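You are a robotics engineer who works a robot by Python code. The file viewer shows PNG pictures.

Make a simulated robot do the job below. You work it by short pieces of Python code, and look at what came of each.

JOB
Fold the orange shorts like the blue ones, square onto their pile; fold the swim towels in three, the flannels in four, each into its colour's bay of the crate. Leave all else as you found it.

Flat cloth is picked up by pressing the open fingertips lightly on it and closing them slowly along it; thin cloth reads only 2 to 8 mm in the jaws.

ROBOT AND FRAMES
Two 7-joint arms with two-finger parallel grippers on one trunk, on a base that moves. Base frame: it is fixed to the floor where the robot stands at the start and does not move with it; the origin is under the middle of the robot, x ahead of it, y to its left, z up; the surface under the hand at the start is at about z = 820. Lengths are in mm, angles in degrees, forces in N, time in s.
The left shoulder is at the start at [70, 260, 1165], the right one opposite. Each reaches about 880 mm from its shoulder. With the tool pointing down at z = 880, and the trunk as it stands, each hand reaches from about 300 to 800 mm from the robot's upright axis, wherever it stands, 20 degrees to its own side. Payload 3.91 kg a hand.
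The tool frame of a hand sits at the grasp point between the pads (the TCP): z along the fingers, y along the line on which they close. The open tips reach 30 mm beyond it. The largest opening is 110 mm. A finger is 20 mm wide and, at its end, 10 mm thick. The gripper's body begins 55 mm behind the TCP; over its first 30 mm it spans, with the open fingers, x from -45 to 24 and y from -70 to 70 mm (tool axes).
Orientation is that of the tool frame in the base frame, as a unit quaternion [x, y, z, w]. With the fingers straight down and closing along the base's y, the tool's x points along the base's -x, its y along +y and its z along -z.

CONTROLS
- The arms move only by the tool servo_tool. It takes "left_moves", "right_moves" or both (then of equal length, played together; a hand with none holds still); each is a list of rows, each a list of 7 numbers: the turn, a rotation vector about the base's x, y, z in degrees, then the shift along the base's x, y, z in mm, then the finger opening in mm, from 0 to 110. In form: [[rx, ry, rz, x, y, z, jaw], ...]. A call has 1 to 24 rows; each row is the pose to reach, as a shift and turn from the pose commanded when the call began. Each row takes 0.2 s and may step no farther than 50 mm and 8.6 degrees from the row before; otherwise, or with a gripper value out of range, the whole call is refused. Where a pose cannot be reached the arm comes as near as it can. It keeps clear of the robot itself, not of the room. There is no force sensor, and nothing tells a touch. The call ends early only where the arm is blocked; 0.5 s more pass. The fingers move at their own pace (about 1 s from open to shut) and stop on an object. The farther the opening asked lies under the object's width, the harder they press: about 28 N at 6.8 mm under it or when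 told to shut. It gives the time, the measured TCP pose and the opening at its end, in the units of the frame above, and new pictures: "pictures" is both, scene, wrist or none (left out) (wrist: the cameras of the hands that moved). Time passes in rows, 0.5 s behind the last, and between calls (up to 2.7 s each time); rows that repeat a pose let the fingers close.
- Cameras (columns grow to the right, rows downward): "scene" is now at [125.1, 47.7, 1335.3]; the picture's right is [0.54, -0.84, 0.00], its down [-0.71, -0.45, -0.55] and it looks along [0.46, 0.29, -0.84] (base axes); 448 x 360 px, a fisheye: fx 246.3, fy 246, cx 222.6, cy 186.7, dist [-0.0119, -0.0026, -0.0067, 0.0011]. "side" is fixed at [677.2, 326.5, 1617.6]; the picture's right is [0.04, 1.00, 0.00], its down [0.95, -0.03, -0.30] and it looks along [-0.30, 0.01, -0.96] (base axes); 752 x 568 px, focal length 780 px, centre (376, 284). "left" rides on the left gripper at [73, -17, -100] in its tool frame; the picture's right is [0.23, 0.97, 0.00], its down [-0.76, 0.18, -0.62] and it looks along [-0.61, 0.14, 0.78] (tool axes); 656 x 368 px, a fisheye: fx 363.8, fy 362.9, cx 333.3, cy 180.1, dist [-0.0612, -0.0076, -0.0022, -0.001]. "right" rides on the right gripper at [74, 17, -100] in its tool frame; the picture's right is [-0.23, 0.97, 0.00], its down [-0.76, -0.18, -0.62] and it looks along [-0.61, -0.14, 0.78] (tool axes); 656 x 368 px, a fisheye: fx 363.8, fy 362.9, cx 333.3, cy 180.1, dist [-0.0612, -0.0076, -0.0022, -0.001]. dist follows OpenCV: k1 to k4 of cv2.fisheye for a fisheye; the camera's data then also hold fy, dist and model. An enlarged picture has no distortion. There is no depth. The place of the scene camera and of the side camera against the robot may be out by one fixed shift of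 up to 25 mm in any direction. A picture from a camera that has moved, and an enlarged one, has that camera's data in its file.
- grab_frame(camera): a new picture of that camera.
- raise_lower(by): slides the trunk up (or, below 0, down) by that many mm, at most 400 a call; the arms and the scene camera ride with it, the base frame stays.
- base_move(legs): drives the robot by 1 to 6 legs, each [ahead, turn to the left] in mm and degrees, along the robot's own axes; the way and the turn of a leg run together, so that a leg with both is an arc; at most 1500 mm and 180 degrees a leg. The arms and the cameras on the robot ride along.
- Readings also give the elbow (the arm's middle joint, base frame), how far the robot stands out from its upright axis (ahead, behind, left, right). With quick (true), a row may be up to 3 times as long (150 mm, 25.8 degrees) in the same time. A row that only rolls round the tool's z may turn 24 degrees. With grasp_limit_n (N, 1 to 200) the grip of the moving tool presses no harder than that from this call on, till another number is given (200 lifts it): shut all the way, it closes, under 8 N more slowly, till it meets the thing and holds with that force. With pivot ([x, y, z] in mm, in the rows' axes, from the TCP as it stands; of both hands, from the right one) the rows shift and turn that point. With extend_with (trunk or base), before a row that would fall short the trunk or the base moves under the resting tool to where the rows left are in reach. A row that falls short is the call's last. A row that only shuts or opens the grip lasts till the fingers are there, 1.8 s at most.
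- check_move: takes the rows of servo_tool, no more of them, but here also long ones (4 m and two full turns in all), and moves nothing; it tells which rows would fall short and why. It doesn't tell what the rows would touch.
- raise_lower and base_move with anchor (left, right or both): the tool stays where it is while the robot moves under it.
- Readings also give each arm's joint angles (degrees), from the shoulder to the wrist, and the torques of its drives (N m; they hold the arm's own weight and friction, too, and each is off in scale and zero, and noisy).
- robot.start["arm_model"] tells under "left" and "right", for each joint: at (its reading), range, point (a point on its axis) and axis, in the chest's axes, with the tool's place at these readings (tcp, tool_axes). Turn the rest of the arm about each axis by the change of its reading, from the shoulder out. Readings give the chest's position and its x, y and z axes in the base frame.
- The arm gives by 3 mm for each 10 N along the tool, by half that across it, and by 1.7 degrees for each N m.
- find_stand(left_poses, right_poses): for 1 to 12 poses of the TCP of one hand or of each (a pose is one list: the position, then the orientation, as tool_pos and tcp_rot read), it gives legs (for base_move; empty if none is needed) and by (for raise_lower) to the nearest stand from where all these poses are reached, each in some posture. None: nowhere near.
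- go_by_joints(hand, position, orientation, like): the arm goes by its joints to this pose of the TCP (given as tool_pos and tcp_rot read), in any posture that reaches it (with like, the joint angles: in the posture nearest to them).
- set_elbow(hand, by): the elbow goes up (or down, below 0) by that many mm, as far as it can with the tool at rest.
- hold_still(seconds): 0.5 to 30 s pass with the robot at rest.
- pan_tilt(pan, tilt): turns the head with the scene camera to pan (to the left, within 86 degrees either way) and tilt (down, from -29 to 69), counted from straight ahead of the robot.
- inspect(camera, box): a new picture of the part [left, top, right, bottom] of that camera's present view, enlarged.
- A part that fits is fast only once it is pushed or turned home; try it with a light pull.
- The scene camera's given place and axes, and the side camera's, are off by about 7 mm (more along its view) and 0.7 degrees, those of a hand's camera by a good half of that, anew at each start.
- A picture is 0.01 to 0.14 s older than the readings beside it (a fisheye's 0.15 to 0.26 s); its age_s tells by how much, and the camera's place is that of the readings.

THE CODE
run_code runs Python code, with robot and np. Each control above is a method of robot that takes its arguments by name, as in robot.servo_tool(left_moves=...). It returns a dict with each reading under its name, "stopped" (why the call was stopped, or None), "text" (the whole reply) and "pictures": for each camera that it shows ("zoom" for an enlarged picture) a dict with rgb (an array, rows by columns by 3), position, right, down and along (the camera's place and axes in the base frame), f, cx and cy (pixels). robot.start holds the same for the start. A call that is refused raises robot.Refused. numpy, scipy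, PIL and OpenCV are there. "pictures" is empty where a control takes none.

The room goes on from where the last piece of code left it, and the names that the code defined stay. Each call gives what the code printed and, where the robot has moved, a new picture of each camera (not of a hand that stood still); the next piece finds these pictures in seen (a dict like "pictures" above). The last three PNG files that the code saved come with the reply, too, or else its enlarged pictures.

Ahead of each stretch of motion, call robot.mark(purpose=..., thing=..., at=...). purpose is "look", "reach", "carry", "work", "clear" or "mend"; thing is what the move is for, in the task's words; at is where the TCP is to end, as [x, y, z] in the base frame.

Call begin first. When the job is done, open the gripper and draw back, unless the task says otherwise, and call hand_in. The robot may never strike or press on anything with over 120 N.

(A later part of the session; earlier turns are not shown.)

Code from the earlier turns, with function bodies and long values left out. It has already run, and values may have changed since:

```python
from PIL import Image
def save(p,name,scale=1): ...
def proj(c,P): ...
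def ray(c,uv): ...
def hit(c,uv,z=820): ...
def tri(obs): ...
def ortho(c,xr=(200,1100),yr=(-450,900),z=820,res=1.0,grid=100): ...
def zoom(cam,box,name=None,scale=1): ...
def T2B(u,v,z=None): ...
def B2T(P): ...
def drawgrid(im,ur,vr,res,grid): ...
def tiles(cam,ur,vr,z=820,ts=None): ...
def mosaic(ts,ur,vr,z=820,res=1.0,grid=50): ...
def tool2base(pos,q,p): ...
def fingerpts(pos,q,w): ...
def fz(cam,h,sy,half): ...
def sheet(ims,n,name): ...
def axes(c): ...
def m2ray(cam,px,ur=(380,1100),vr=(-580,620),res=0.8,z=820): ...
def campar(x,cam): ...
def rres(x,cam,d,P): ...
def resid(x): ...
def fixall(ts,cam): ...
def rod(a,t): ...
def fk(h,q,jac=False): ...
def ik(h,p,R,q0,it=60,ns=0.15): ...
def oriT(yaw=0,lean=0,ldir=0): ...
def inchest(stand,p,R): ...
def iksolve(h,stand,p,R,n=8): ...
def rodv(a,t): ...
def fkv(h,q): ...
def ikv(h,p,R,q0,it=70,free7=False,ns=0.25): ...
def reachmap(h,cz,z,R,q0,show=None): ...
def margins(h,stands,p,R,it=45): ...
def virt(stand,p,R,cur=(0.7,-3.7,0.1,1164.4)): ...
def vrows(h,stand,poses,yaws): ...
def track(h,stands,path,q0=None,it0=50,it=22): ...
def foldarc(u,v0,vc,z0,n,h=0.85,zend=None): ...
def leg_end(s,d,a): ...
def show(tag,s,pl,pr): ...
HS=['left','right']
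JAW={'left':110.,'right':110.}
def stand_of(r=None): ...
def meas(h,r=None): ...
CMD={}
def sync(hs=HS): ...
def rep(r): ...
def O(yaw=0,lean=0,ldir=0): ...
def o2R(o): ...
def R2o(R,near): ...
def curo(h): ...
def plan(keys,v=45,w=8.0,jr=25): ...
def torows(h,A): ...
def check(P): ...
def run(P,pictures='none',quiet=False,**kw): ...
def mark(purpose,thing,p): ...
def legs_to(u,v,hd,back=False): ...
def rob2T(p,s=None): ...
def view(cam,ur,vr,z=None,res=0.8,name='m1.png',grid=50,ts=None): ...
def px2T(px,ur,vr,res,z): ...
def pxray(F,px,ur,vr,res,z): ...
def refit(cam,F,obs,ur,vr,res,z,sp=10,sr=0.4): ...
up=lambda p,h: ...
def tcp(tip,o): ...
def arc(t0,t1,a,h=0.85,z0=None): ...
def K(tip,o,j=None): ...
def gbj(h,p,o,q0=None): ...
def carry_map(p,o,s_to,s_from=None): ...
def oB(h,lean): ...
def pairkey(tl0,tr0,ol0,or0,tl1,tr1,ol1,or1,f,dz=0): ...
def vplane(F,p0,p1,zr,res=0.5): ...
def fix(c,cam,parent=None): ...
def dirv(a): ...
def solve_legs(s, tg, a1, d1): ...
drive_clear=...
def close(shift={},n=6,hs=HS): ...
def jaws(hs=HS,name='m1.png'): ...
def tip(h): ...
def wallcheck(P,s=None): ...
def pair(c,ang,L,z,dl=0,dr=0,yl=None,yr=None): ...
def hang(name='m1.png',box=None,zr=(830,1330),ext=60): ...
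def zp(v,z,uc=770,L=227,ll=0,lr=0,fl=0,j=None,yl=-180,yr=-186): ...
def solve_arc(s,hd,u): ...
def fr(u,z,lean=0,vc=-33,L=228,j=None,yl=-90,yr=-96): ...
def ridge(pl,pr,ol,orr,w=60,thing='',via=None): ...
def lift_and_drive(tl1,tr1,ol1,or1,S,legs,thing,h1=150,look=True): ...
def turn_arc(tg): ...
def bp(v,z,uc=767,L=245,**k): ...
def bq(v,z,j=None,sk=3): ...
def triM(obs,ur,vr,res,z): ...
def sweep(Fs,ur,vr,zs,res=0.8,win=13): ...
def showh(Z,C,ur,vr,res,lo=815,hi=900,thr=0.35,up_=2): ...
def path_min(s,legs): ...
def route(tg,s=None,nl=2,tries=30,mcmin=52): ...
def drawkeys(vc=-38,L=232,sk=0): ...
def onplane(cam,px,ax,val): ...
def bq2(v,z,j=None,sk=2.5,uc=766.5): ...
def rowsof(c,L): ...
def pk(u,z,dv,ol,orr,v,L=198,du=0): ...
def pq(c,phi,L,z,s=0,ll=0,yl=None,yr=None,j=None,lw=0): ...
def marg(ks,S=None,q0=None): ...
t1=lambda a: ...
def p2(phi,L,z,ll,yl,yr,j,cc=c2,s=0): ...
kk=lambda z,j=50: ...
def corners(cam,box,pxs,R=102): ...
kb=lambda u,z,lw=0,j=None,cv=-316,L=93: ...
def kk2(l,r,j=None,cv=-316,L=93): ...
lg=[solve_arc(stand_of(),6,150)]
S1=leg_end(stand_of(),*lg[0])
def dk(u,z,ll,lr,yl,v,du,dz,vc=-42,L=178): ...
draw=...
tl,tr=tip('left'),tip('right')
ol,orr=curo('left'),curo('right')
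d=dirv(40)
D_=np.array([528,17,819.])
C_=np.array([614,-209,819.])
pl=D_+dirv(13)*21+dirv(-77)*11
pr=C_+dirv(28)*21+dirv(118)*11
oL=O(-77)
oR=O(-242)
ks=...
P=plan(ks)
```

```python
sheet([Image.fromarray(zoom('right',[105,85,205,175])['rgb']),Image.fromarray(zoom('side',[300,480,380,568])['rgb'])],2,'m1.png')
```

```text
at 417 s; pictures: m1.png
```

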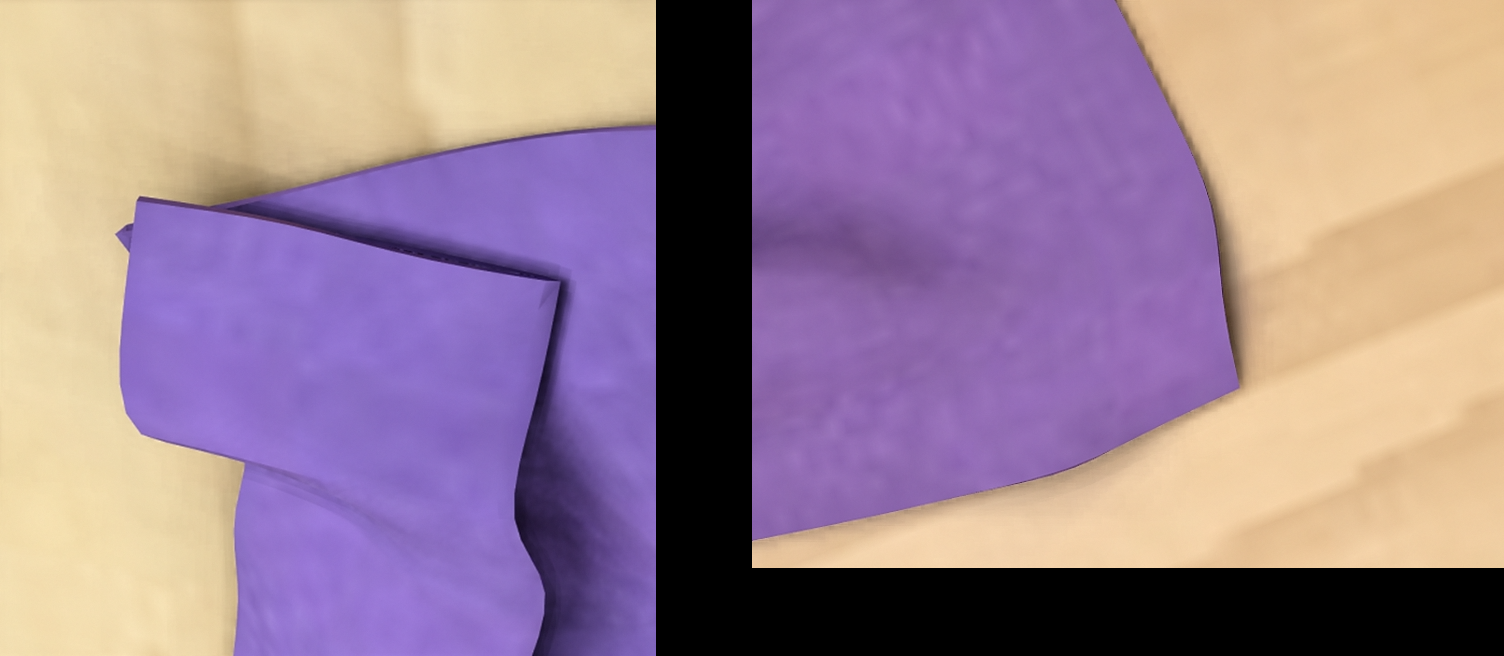

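```python
pl=np.array([555,15.8,818.2]);pr=np.array([629.8,-192,818.6]);oL=O(-75);oR=O(-244)
P=plan([dict(left=K(up(pl,9),oL,32),right=K(up(pr,9),oR,32),v=20),dict(left=K(pl,oL,32),right=K(pr,oR,32),v=5)])
if check(P):
    mark('reach','purple flannel',P['left'][-1][:3]);run(P)
    cl=np.r_[CMD['left'][0],curo('left'),0];cr=np.r_[CMD['right'][0],curo('right'),0]
    Ls=[(0,26),(0.1,20),(0.2,14),(0.3,8),(0.5,1.5),(0.6,1.5)]
    mark('work','purple flannel',P['left'][-1][:3]);run({'left':rowsof(cl,Ls),'right':rowsof(cr,Ls)})
    sheet([Image.fromarray(zoom('left',[260,50,440,190])['rgb']),Image.fromarray(zoom('right',[245,50,425,190])['rgb'])],2,'m1.png')
```

```text
check(4 rows): every row is in reach
t 417.7 stand [ 153.9 -168.3    6.  1340.5]
  left [556.2  16.4 850.6] err [1.2 0.6 2.4] ang 0.5 w 32.6 q [  75   18 -118  101  -61  -20   91]
  right [ 629.  -193.1  851.6] err [-0.8 -1.1  3. ] ang 0.0 w 32.0 q [  72    8 -109   83  -67  -15   55]
t 424.7 stand [ 153.9 -168.3    6.  1340.1]
  left [556.3  15.8 850.7] err [1.3 0.  1.9] ang 0.3 w 9.8 q [  75   18 -117  101  -61  -20   92]
  right [ 628.8 -192.7  851.7] err [-1.  -0.7  2.5] ang 0.2 w 0.0 q [  72    8 -109   83  -67  -15   55]
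at 425 s; pictures: scene, right, left, side, m1.png
```

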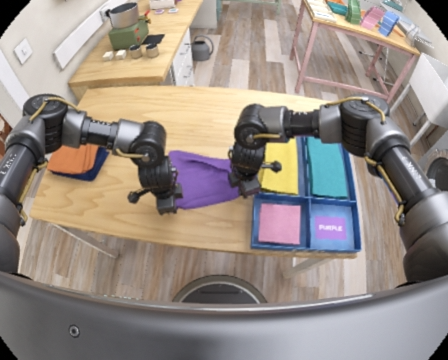

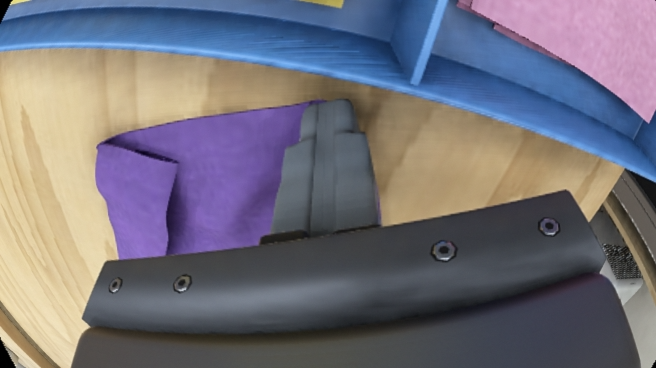

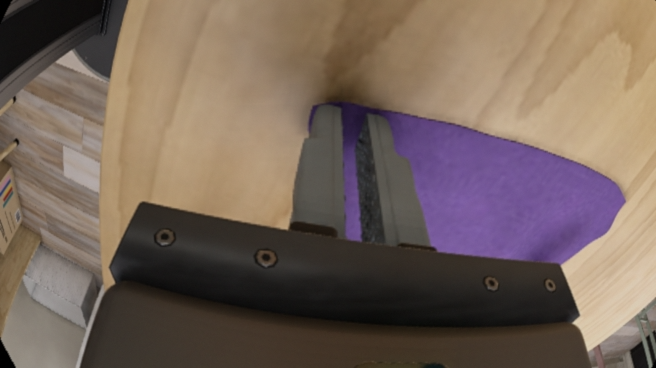

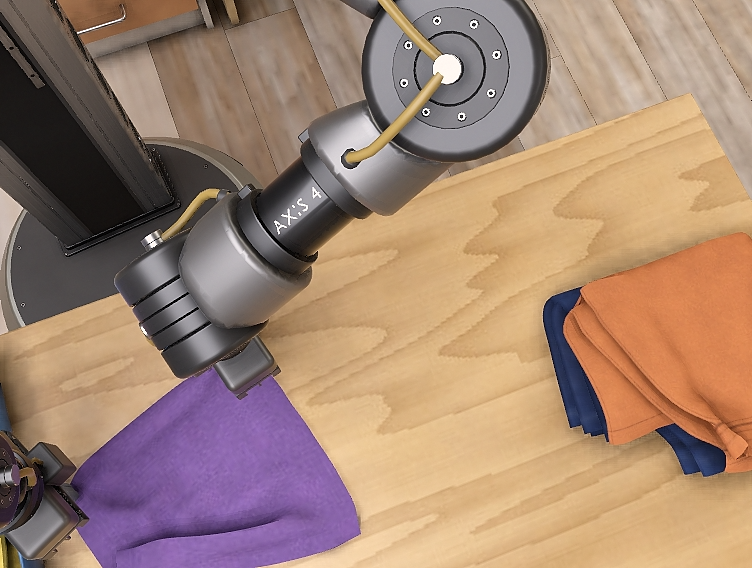

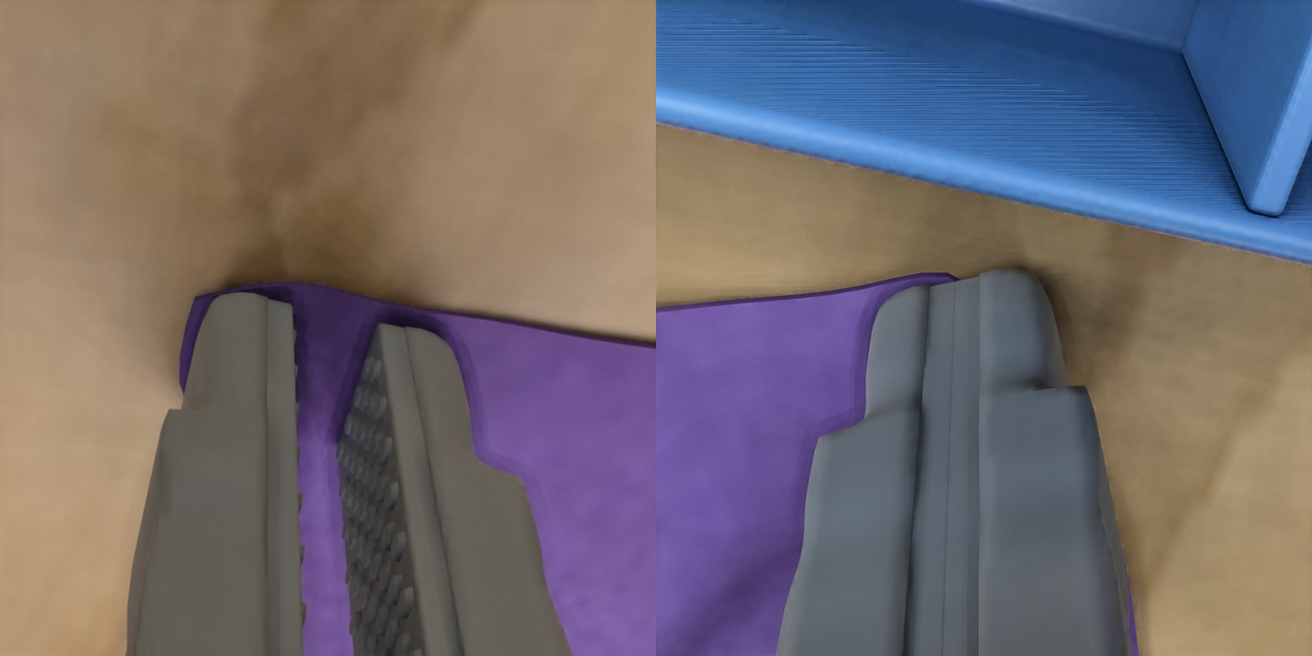

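```python
pl=tip('left')+dirv(15)*23;pr=tip('right')+dirv(26)*31;pl[2]=817.6;pr[2]=818.2;oL=O(-75);oR=O(-244)
tl,tr=tip('left'),tip('right')
P=plan([dict(left=K(up(tl,14),oL,10),right=K(up(tr,14),oR,8),v=14),dict(left=K(up(pl,18),oL,50),right=K(up(pr,18),oR,50),v=16,jr=18),dict(left=K(up(pl,9),oL,50),right=K(up(pr,9),oR,50),v=8),dict(left=K(pl,oL,50),right=K(pr,oR,50),v=5)])
if check(P):
    mark('mend','purple flannel',P['left'][-1][:3]);run(P)
    sheet([Image.fromarray(zoom('left',[200,30,490,210])['rgb']),Image.fromarray(zoom('right',[190,30,480,210])['rgb'])],2,'m1.png')
```

```text
check(7 rows): every row is in reach
t 426.5 stand [ 153.9 -168.3    6.  1342.2]
  left [578.5  22.3 851. ] err [1.3 0.6 3.4] ang 0.4 w 50.1 q [  75   18 -116   97  -60  -18   87]
  right [ 656.8 -177.8  851.9] err [-0.9  0.6  3.7] ang 0.2 w 49.6 q [  73    5 -110   74  -65  -11   50]
at 426 s; pictures: scene, right, left, side, m1.png
```

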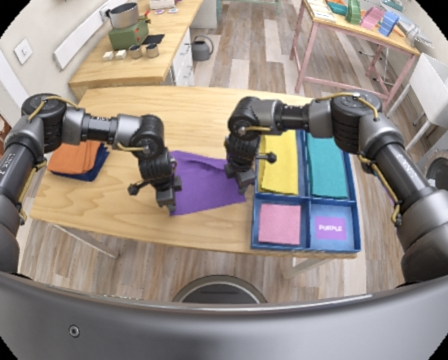

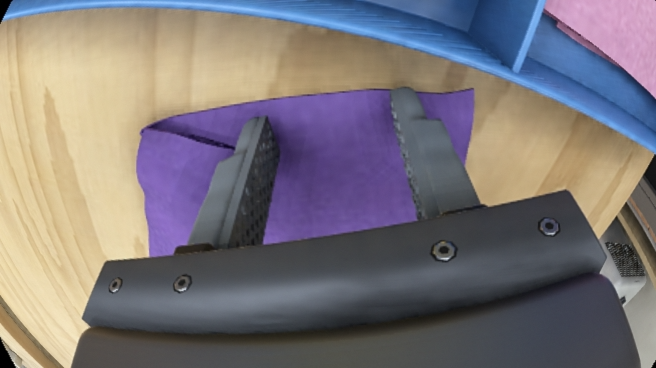

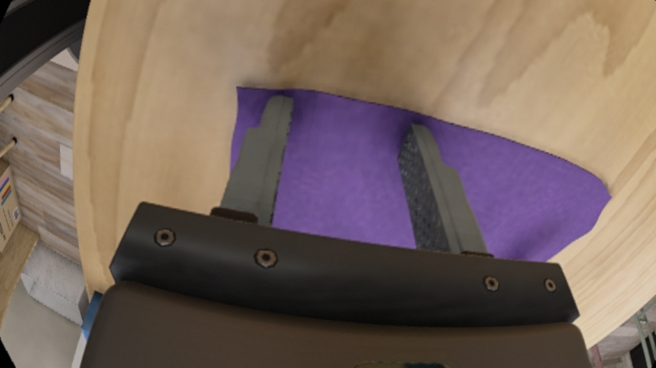

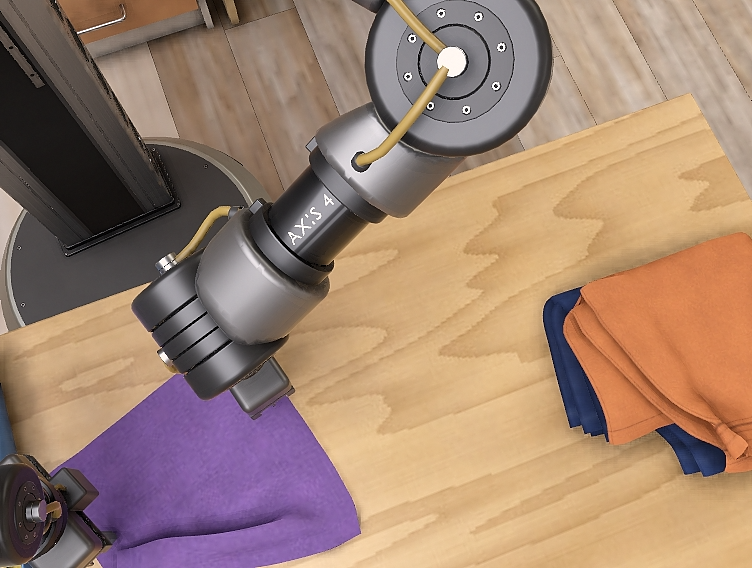

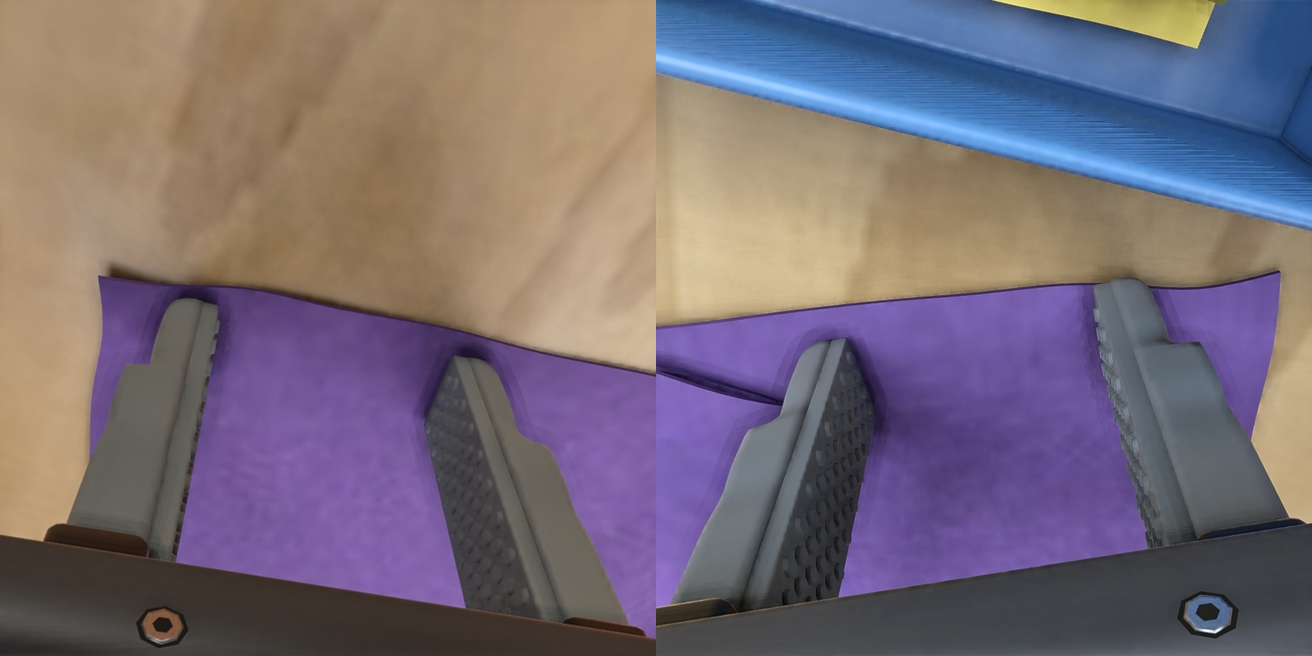

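```python
FB,im2=view('right',(580,720),(-230,-110),z=821.5,name=None,res=0.25,grid=10)
FA,im1=view('left',(500,640),(-50,70),z=821.5,name=None,res=0.25,grid=10)
sheet([im1,im2],2,'m1.png')
```

```text
at 426 s; pictures: m1.png
```

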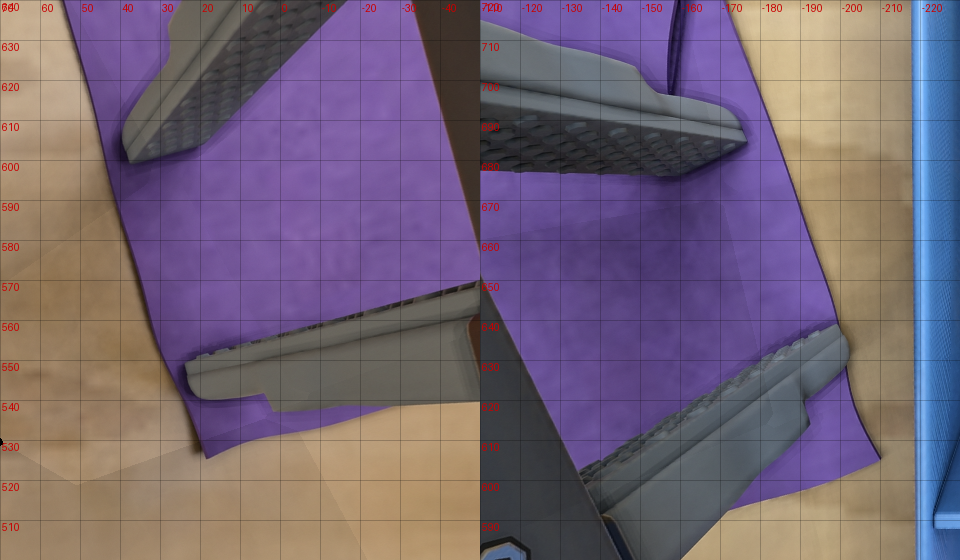

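```python
tl,tr=tip('left'),tip('right');pl=tl-dirv(14)*11;pr=tr-dirv(20)*22+dirv(110)*1.5;oL=O(-75);oR=O(-248)
P=plan([dict(left=K(up(tl,11)-dirv(14)*2,oL),right=K(up(tr,11)-dirv(20)*3,O(-245)),v=11),dict(left=K(up(pl,11),oL),right=K(up(pr,11),oR),v=12),dict(left=K(pl,oL),right=K(pr,oR),v=5)])
if check(P):
    mark('mend','purple flannel',P['left'][-1][:3]);run(P)
    mark('work','purple flannel',P['left'][-1][:3]);close({'left':[0,0,0.7],'right':[0,0,0.7]},n=7)
    sheet([Image.fromarray(zoom('left',[240,40,460,200])['rgb']),Image.fromarray(zoom('right',[220,40,440,200])['rgb'])],2,'m1.png')
```

```text
check(5 rows): every row is in reach
t 427.8 stand [ 153.9 -168.3    6.  1339.7]
  left [567.1  18.7 852. ] err [ 0.6 -0.4  4.4] ang 0.3 w 50.2 q [  75   18 -118   99  -60  -19   89]
  right [ 635.5 -185.6  852.6] err [-0.9 -1.1  4.4] ang 0.2 w 49.5 q [  72    7 -108   80  -67  -15   58]
t 431.1 stand [ 154.  -168.3    6.  1340.6]
  left [567.3  19.1 852. ] err [ 0.8 -0.   3.7] ang 0.4 w 2.8 q [  75   18 -117   99  -60  -19   89]
  right [ 635.2 -185.4  852.7] err [-1.3 -0.8  3.8] ang 0.2 w 2.4 q [  72    7 -108   80  -67  -14   58]
at 431 s; pictures: scene, right, left, side, m1.png
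```

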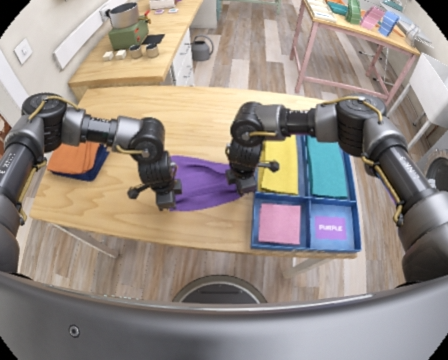

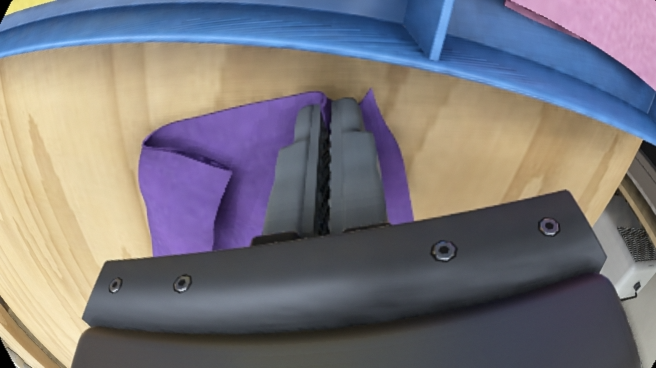

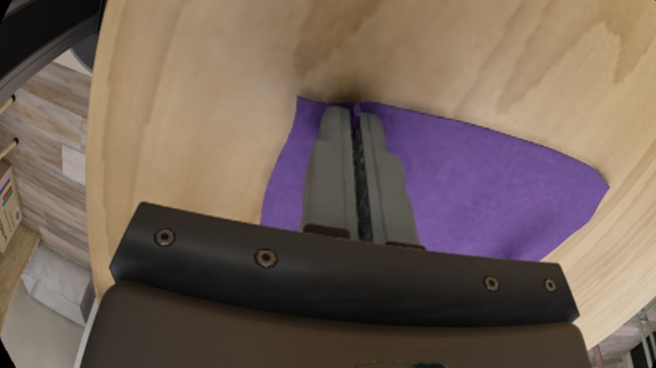

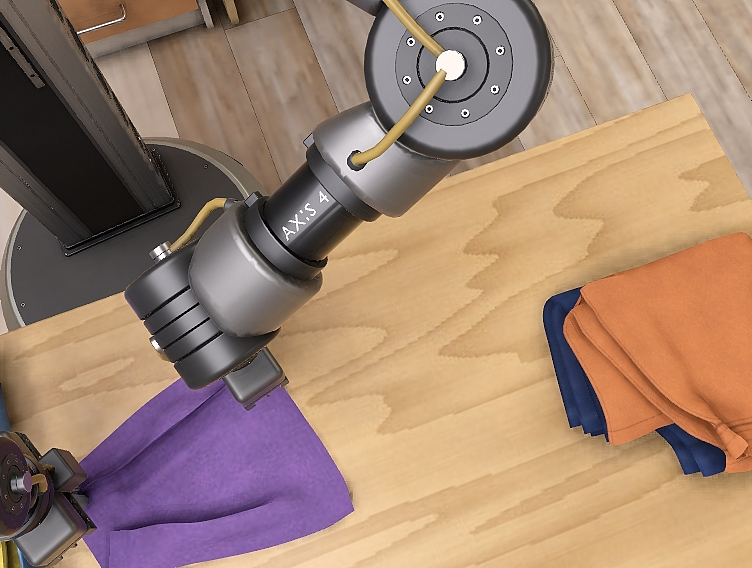

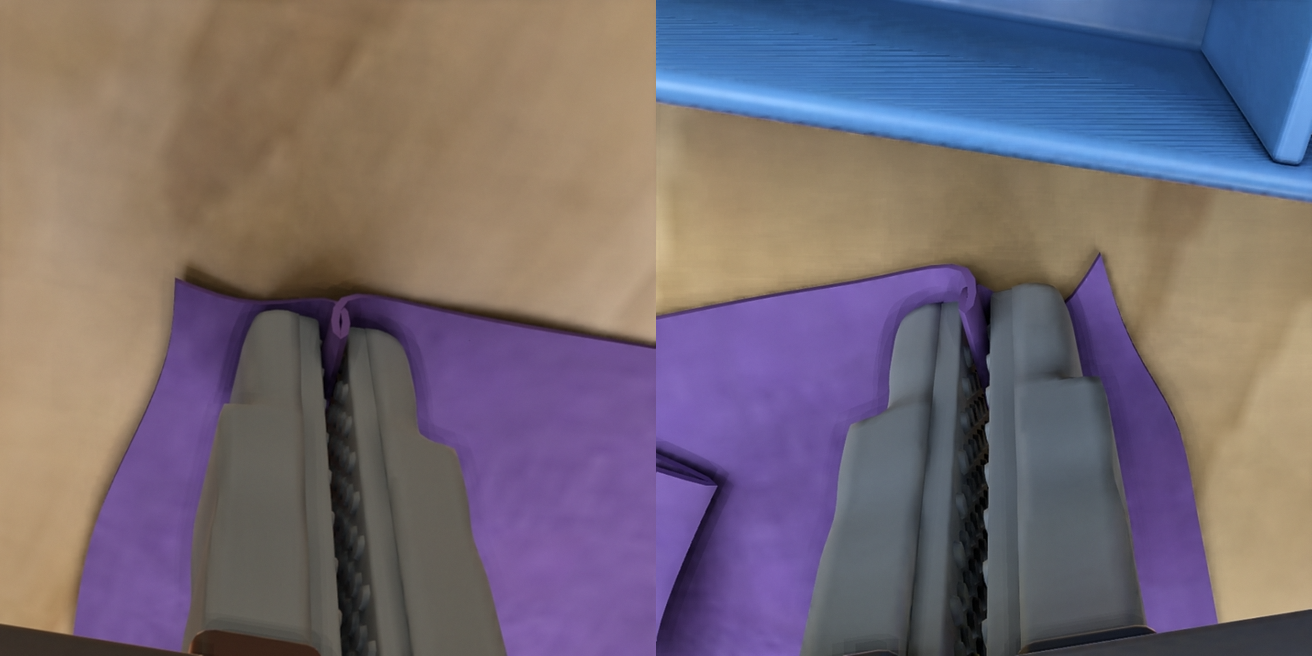

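```python
c=(625,-62);phi=106;L=217
kf=lambda s,z,lw=0,j=None:pq(c,phi,L,z,s,0,phi-180,phi-360,j,lw)
tl,tr=tip('left'),tip('right')
ks=[dict(left=K(up(tl,30),curo('left')),right=K(up(tr,30),curo('right')),v=16),dict(kf(-20,935,-3),v=36),dict(kf(-95,1015,-8),v=36),dict(kf(-140,1050,-12),v=24)]
P=plan(ks)
if check(P):
    mark('mend','purple flannel',P['left'][-1][:3]);run(P)
    hang(zr=(820,1100))
```

```text
check(10 rows): every row is in reach
t 434.3 stand [ 153.9 -168.3    6.  1340.6]
  left [ 722.8   77.  1080.1] err [-0.9 -2.2  0.8] ang 0.2 w 2.6 q [ 101   22 -110   94  -72   -2   82]
  right [ 783.3 -129.1 1079.3] err [-0.2  0.3 -0. ] ang 0.2 w 2.4 q [ 100   -1 -111   69  -68    6   62]
tips [ 728.7   78.8 1050.7] [ 789.3 -127.4 1050. ] apart 214.9
at 435 s; pictures: scene, right, left, side, m1.png
```

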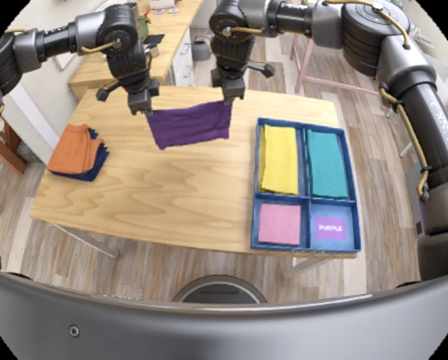

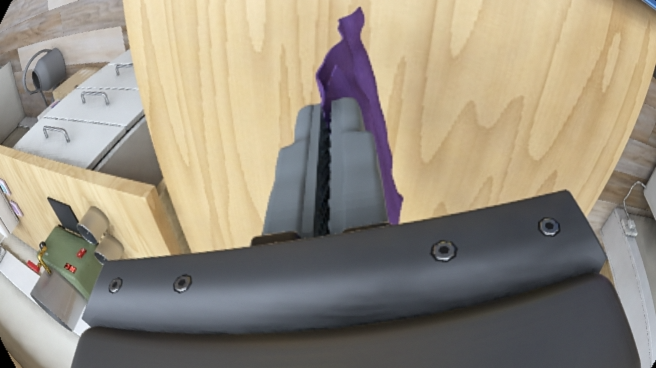

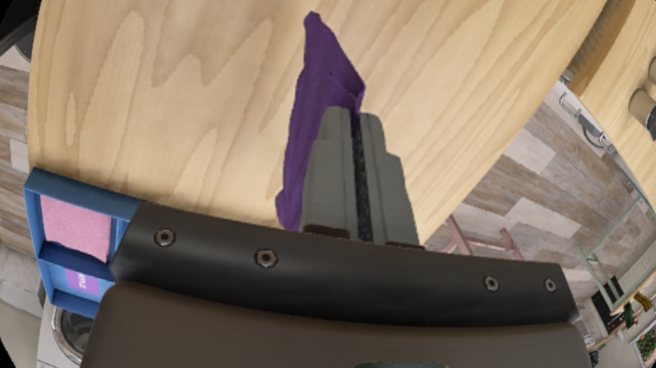

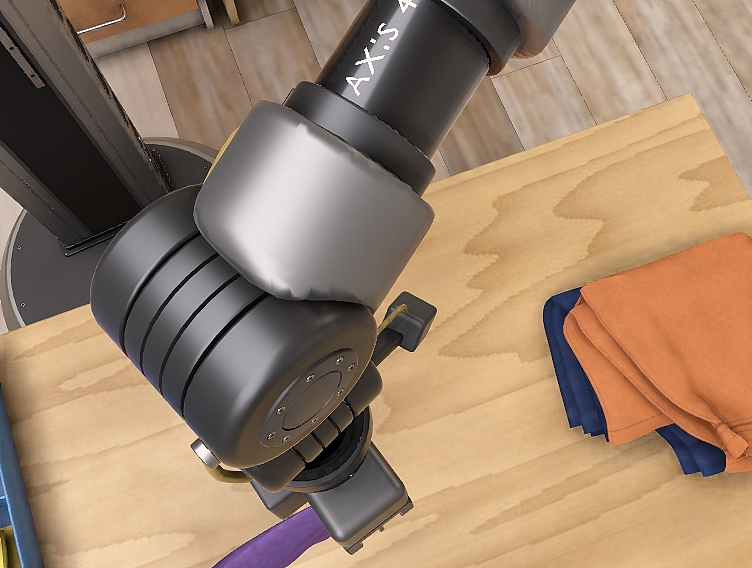

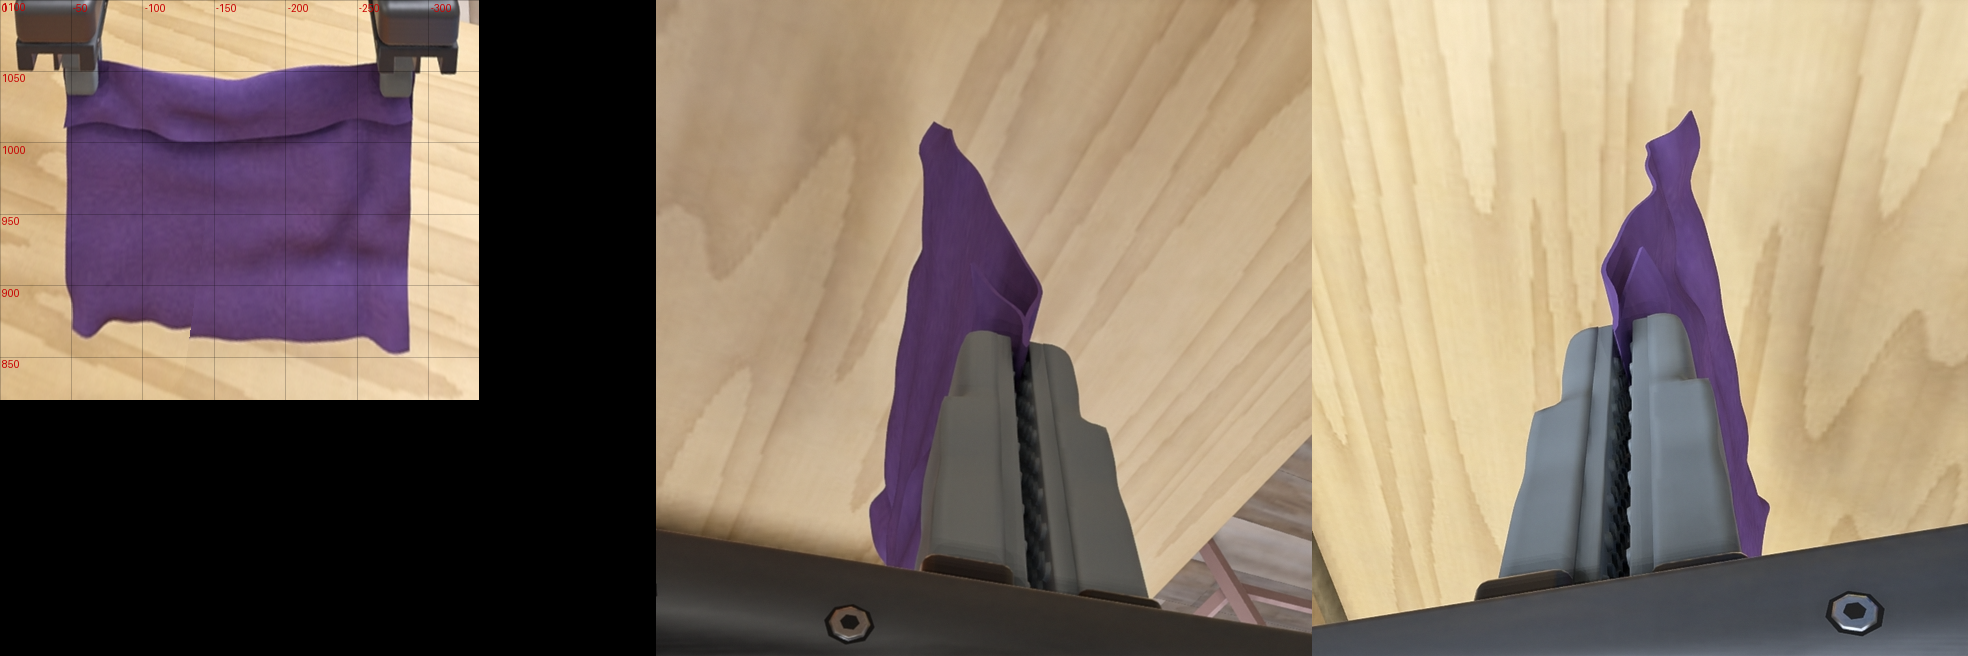

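```python
W=[(-150,1019,-12,20),(-133,1005,-11,15),(-96,987,-9,22),(-40,938,-3,30),(14,884,10,28),(50,857,26,20),(63,843,30,10),(64,830,24,8)]
P=plan([dict(kf(s,z,lw),v=v) for s,z,lw,v in W])
if check(P):
    mark('work','purple flannel',P['left'][-1][:3]);run(P)
    sheet([Image.fromarray(zoom('left',[220,30,480,210])['rgb']),Image.fromarray(zoom('right',[200,30,460,210])['rgb'])],2,'m1.png')
    FS2,im=view('scene',(470,810),(-240,120),z=821,name='m2.png',res=0.5,grid=20)
```

```text
check(16 rows): every row is in reach
t 439.4 stand [ 153.9 -168.3    6.  1340.3]
  left [545.   28.5 857.7] err [-0.3  0.5  0.3] ang 0.3 w 2.6 q [  75   18 -115   87  -64   11   78]
  right [ 603.4 -179.5  858.1] err [-1.7  1.   0.7] ang 0.2 w 2.4 q [  75   -5 -120   62  -70   20   58]
at 439 s; pictures: scene, right, left, side, m1.png, m2.png
```

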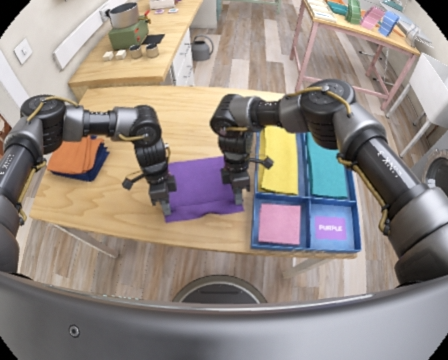

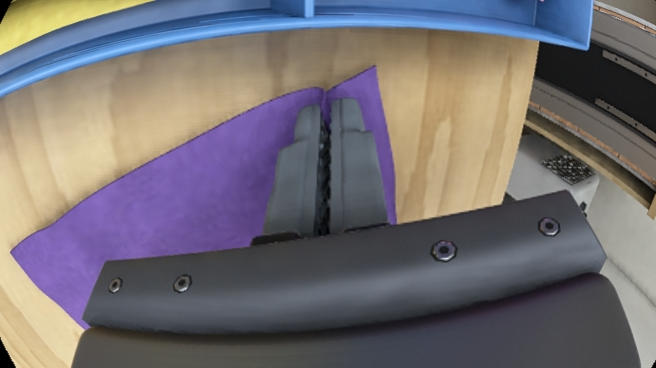

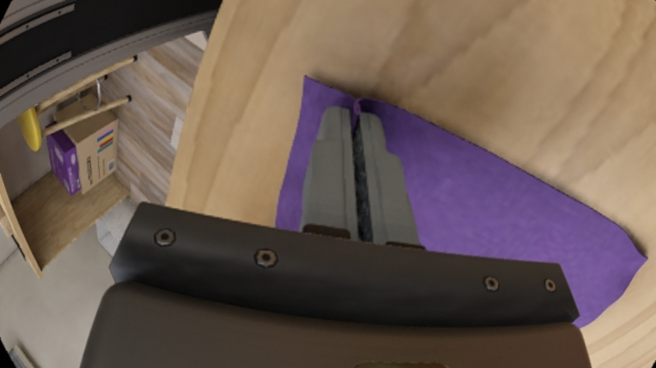

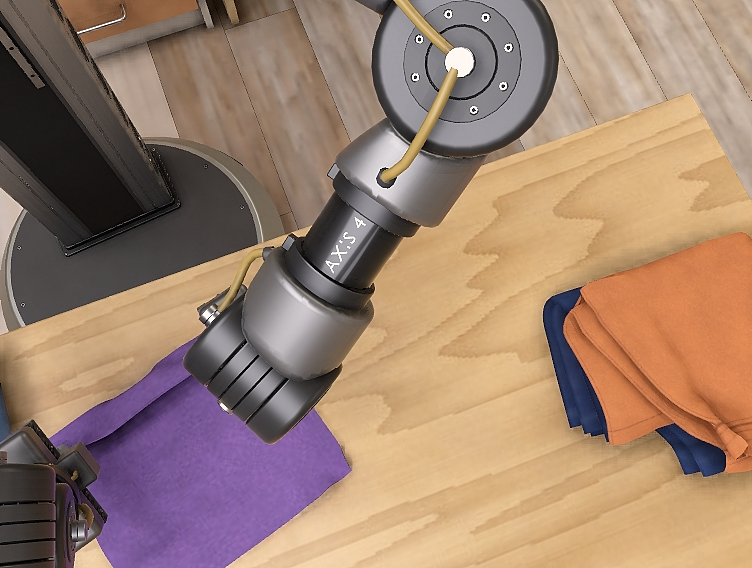

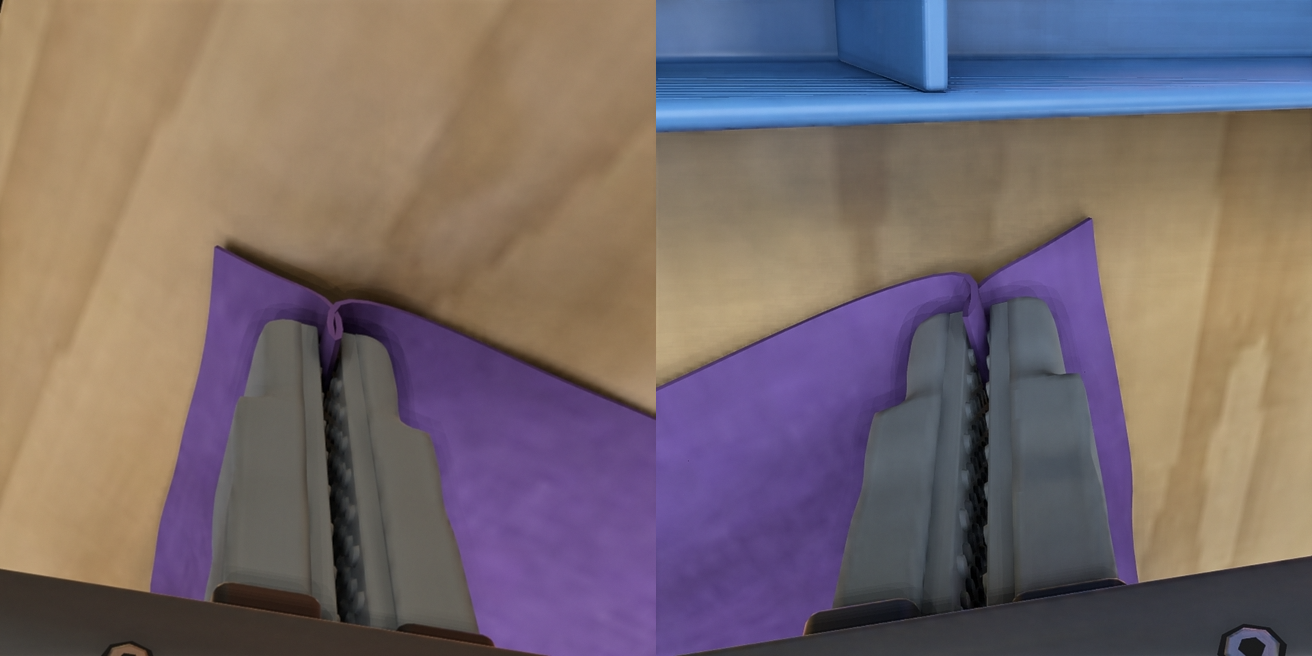

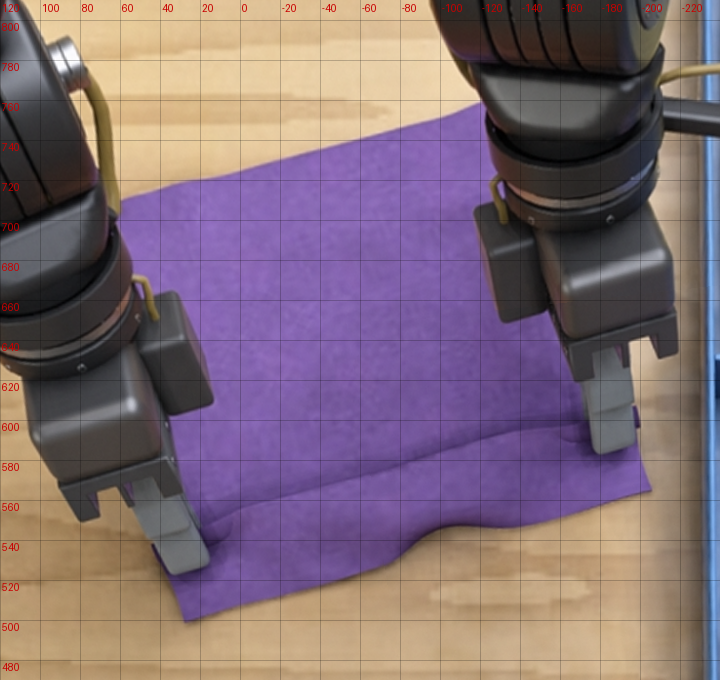

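```python
print(stand_of(),tip('left'),tip('right'),curo('left'),curo('right'),JAW)
ks=[dict(kf(64,826,10),v=8),dict(kf(64,821.3,0),v=4),dict(kf(86,821.3,0,46),v=8,jr=12),dict(kf(87,836,0,50),v=12),dict(kf(60,858,0,50),v=24),dict(kf(8,862,0,50),v=30)]
P=plan(ks)
for h in HS:
    j=P[h][:,6];j[j<3]=0
if check(P):
    mark('clear','purple flannel',P['left'][-1][:3]);run(P)
    FB,im2=view('right',(450,800),(-240,120),z=821,name=None,res=0.56,grid=20)
    FA,im1=view('left',(450,800),(-240,120),z=821,name=None,res=0.56,grid=20)
    FS2,im=view('scene',(450,800),(-240,120),z=821,name=None,res=0.56,grid=20)
    sheet([im1,im2,im],3,'m1.png')
```

```text
(np.float64(153.93539995343332), np.float64(-168.29905716068797), 6.0, 1340.3) [533.6  24.7 830. ] [ 593.4 -183.9  830. ] [-74.  -23.1  -6.6] [-254.   -23.1   -6.6] {'left': 0.0, 'right': 0.0}
check(12 rows): every row is in reach
t 443.2 stand [ 153.9 -168.3    6.  1340.5]
  left [586.5  40.1 892.4] err [-0.9  0.   0.4] ang 0.2 w 50.3 q [  81   21 -116  102  -63  -14   90]
  right [ 645.4 -167.9  892.9] err [-1.9  0.6  0.9] ang 0.2 w 50.1 q [  80    4 -114   83  -64   -7   70]
at 443 s; pictures: scene, right, left, side, m1.png
```

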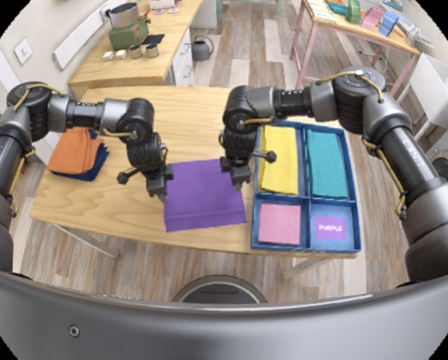

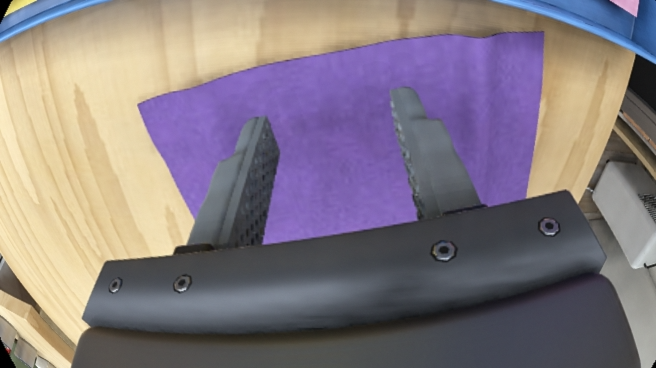

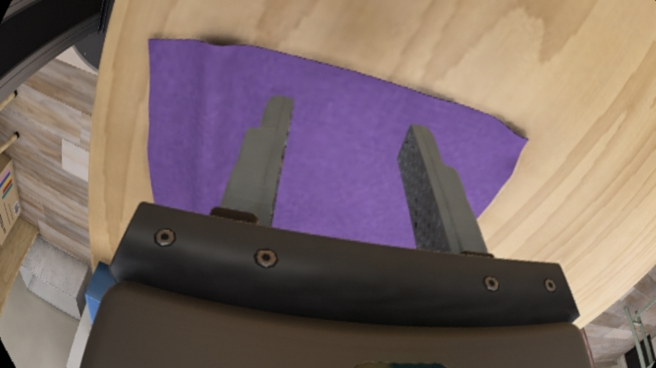

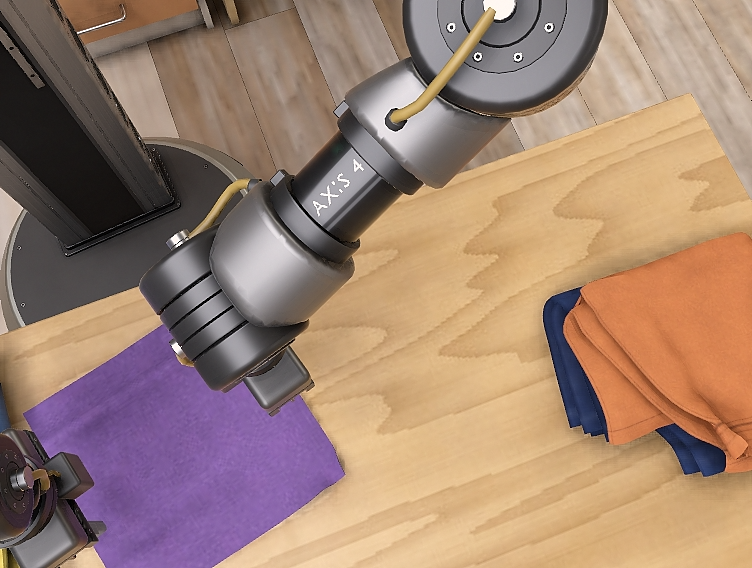

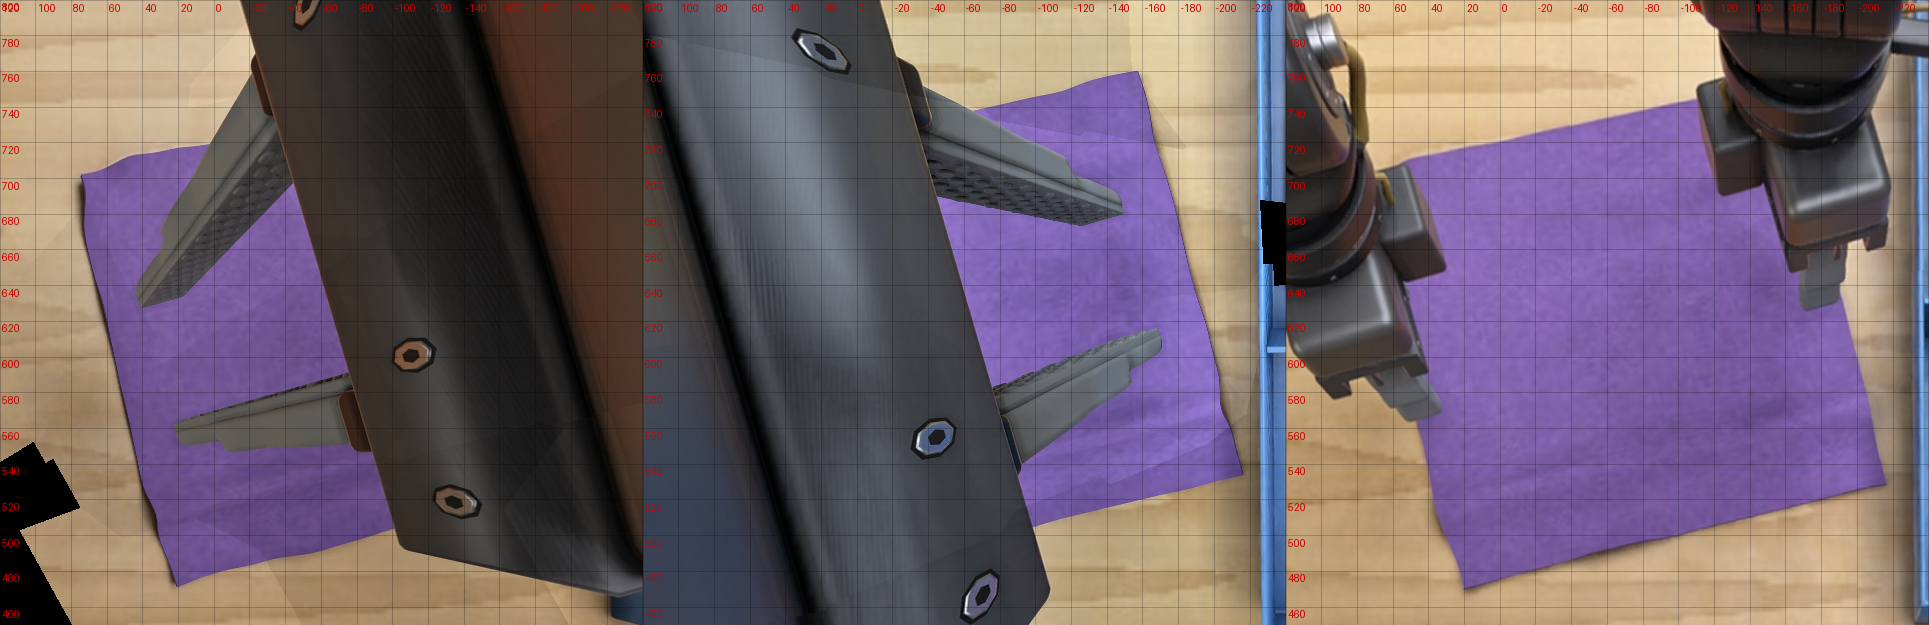

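```python
c=(625,-65);phi=138;L=223
kf=lambda s,z,lw=0,j=None:pq(c,phi,L,z,s,0,phi-180,phi-360,j,lw)
lay1=[dict(kf(s,z,-10),v=v) for s,z,v in [(-84,955,25),(-82,939,12),(-68,927,15),(-42,916,20),(-14,900,22),(15,867,22),(44,828,16)]]
k2=[pq(c,phi-90,93,z,0,8,phi-270,phi-450) for z in (870,820,990)]
marg(lay1+k2)
S2=leg_end(stand_of(),0,-42)
kp=lambda v,z,lw=0,j=None,cu=535,L=93:pq((cu,v),0,L,z,0,8,-180,-360,j,lw)
marg([kp(-400,1000),kp(-355,945),kp(-410,925,8),kp(-523,834,8),kp(-525,900)],[S2,leg_end(stand_of(),0,-46),leg_end(stand_of(),0,-38)],q0={'left':[75,10,-110,70,-60,0,30],'right':[75,10,-110,70,-60,0,120]})
pl=np.array([589.5,40.5,818.2]);pr=np.array([644,-177.3,818.4]);oL=O(-76.2);oR=O(-256.2)
P=plan([dict(left=K(up(pl,9),oL,50),right=K(up(pr,9),oR,50),v=20),dict(left=K(pl,oL,50),right=K(pr,oR,50),v=5)])
if check(P):
    mark('reach','purple flannel',P['left'][-1][:3]);run(P)
    mark('work','purple flannel',P['left'][-1][:3]);close({'left':[0,0,0.6],'right':[0,0,0.6]},n=7)
    FB,im2=view('right',(450,800),(-240,120),z=821,name=None,res=0.56,grid=20)
    FA,im1=view('left',(450,800),(-240,120),z=821,name=None,res=0.56,grid=20)
    FS2,im=view('scene',(450,800),(-240,120),z=821,name=None,res=0.56,grid=20)
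    sheet([im1,im2,im],3,'m1.png')
```

```text
left [[20. 20. 20. 19. 18. 17. 16. 23. 27. 23.]] [136. 135. 137. 142. 147. 149. 150.  27.  19.  32.]
right [[16. 16. 18. 22. 26. 29. 31. 15. 22. 18.]] [ 27.  26.  27.  30.  32.  31.  29. 136. 131. 152.]
left [[26. 27. 22.  2.  2.]
 [26. 27. 23. -1. 17.]
 [26. 27. 17. -7.  1.]] [  35.   33.   27.  -81. -131.]
right [[ 4.  3. 20. 33. 24.]
 [ 8.  7. 23. 33. 24.]
 [ 1.  1. 18. 33. 23.]] [168. 169. 152. 125. 139.]
check(4 rows): every row is in reach
t 444.2 stand [ 153.9 -168.3    6.  1341.2]
  left [589.4  41.3 851.3] err [-0.1  0.8  3.1] ang 0.4 w 50.3 q [  76   20 -117   95  -59  -16   83]
  right [ 643.4 -176.9  850.9] err [-0.6  0.4  2.5] ang 0.2 w 50.1 q [  76    3 -117   79  -60   -8   69]
t 448.2 stand [ 153.9 -168.3    6.  1340.9]
  left [588.3  39.7 852.4] err [-1.2 -0.8  3.6] ang 0.5 w 2.5 q [  76   20 -117   96  -59  -16   83]
  right [ 642.9 -177.   850.8] err [-1.1  0.3  1.8] ang 0.2 w 2.5 q [  76    3 -117   79  -60   -9   69]
at 448 s; pictures: scene, right, left, side, m1.png
```

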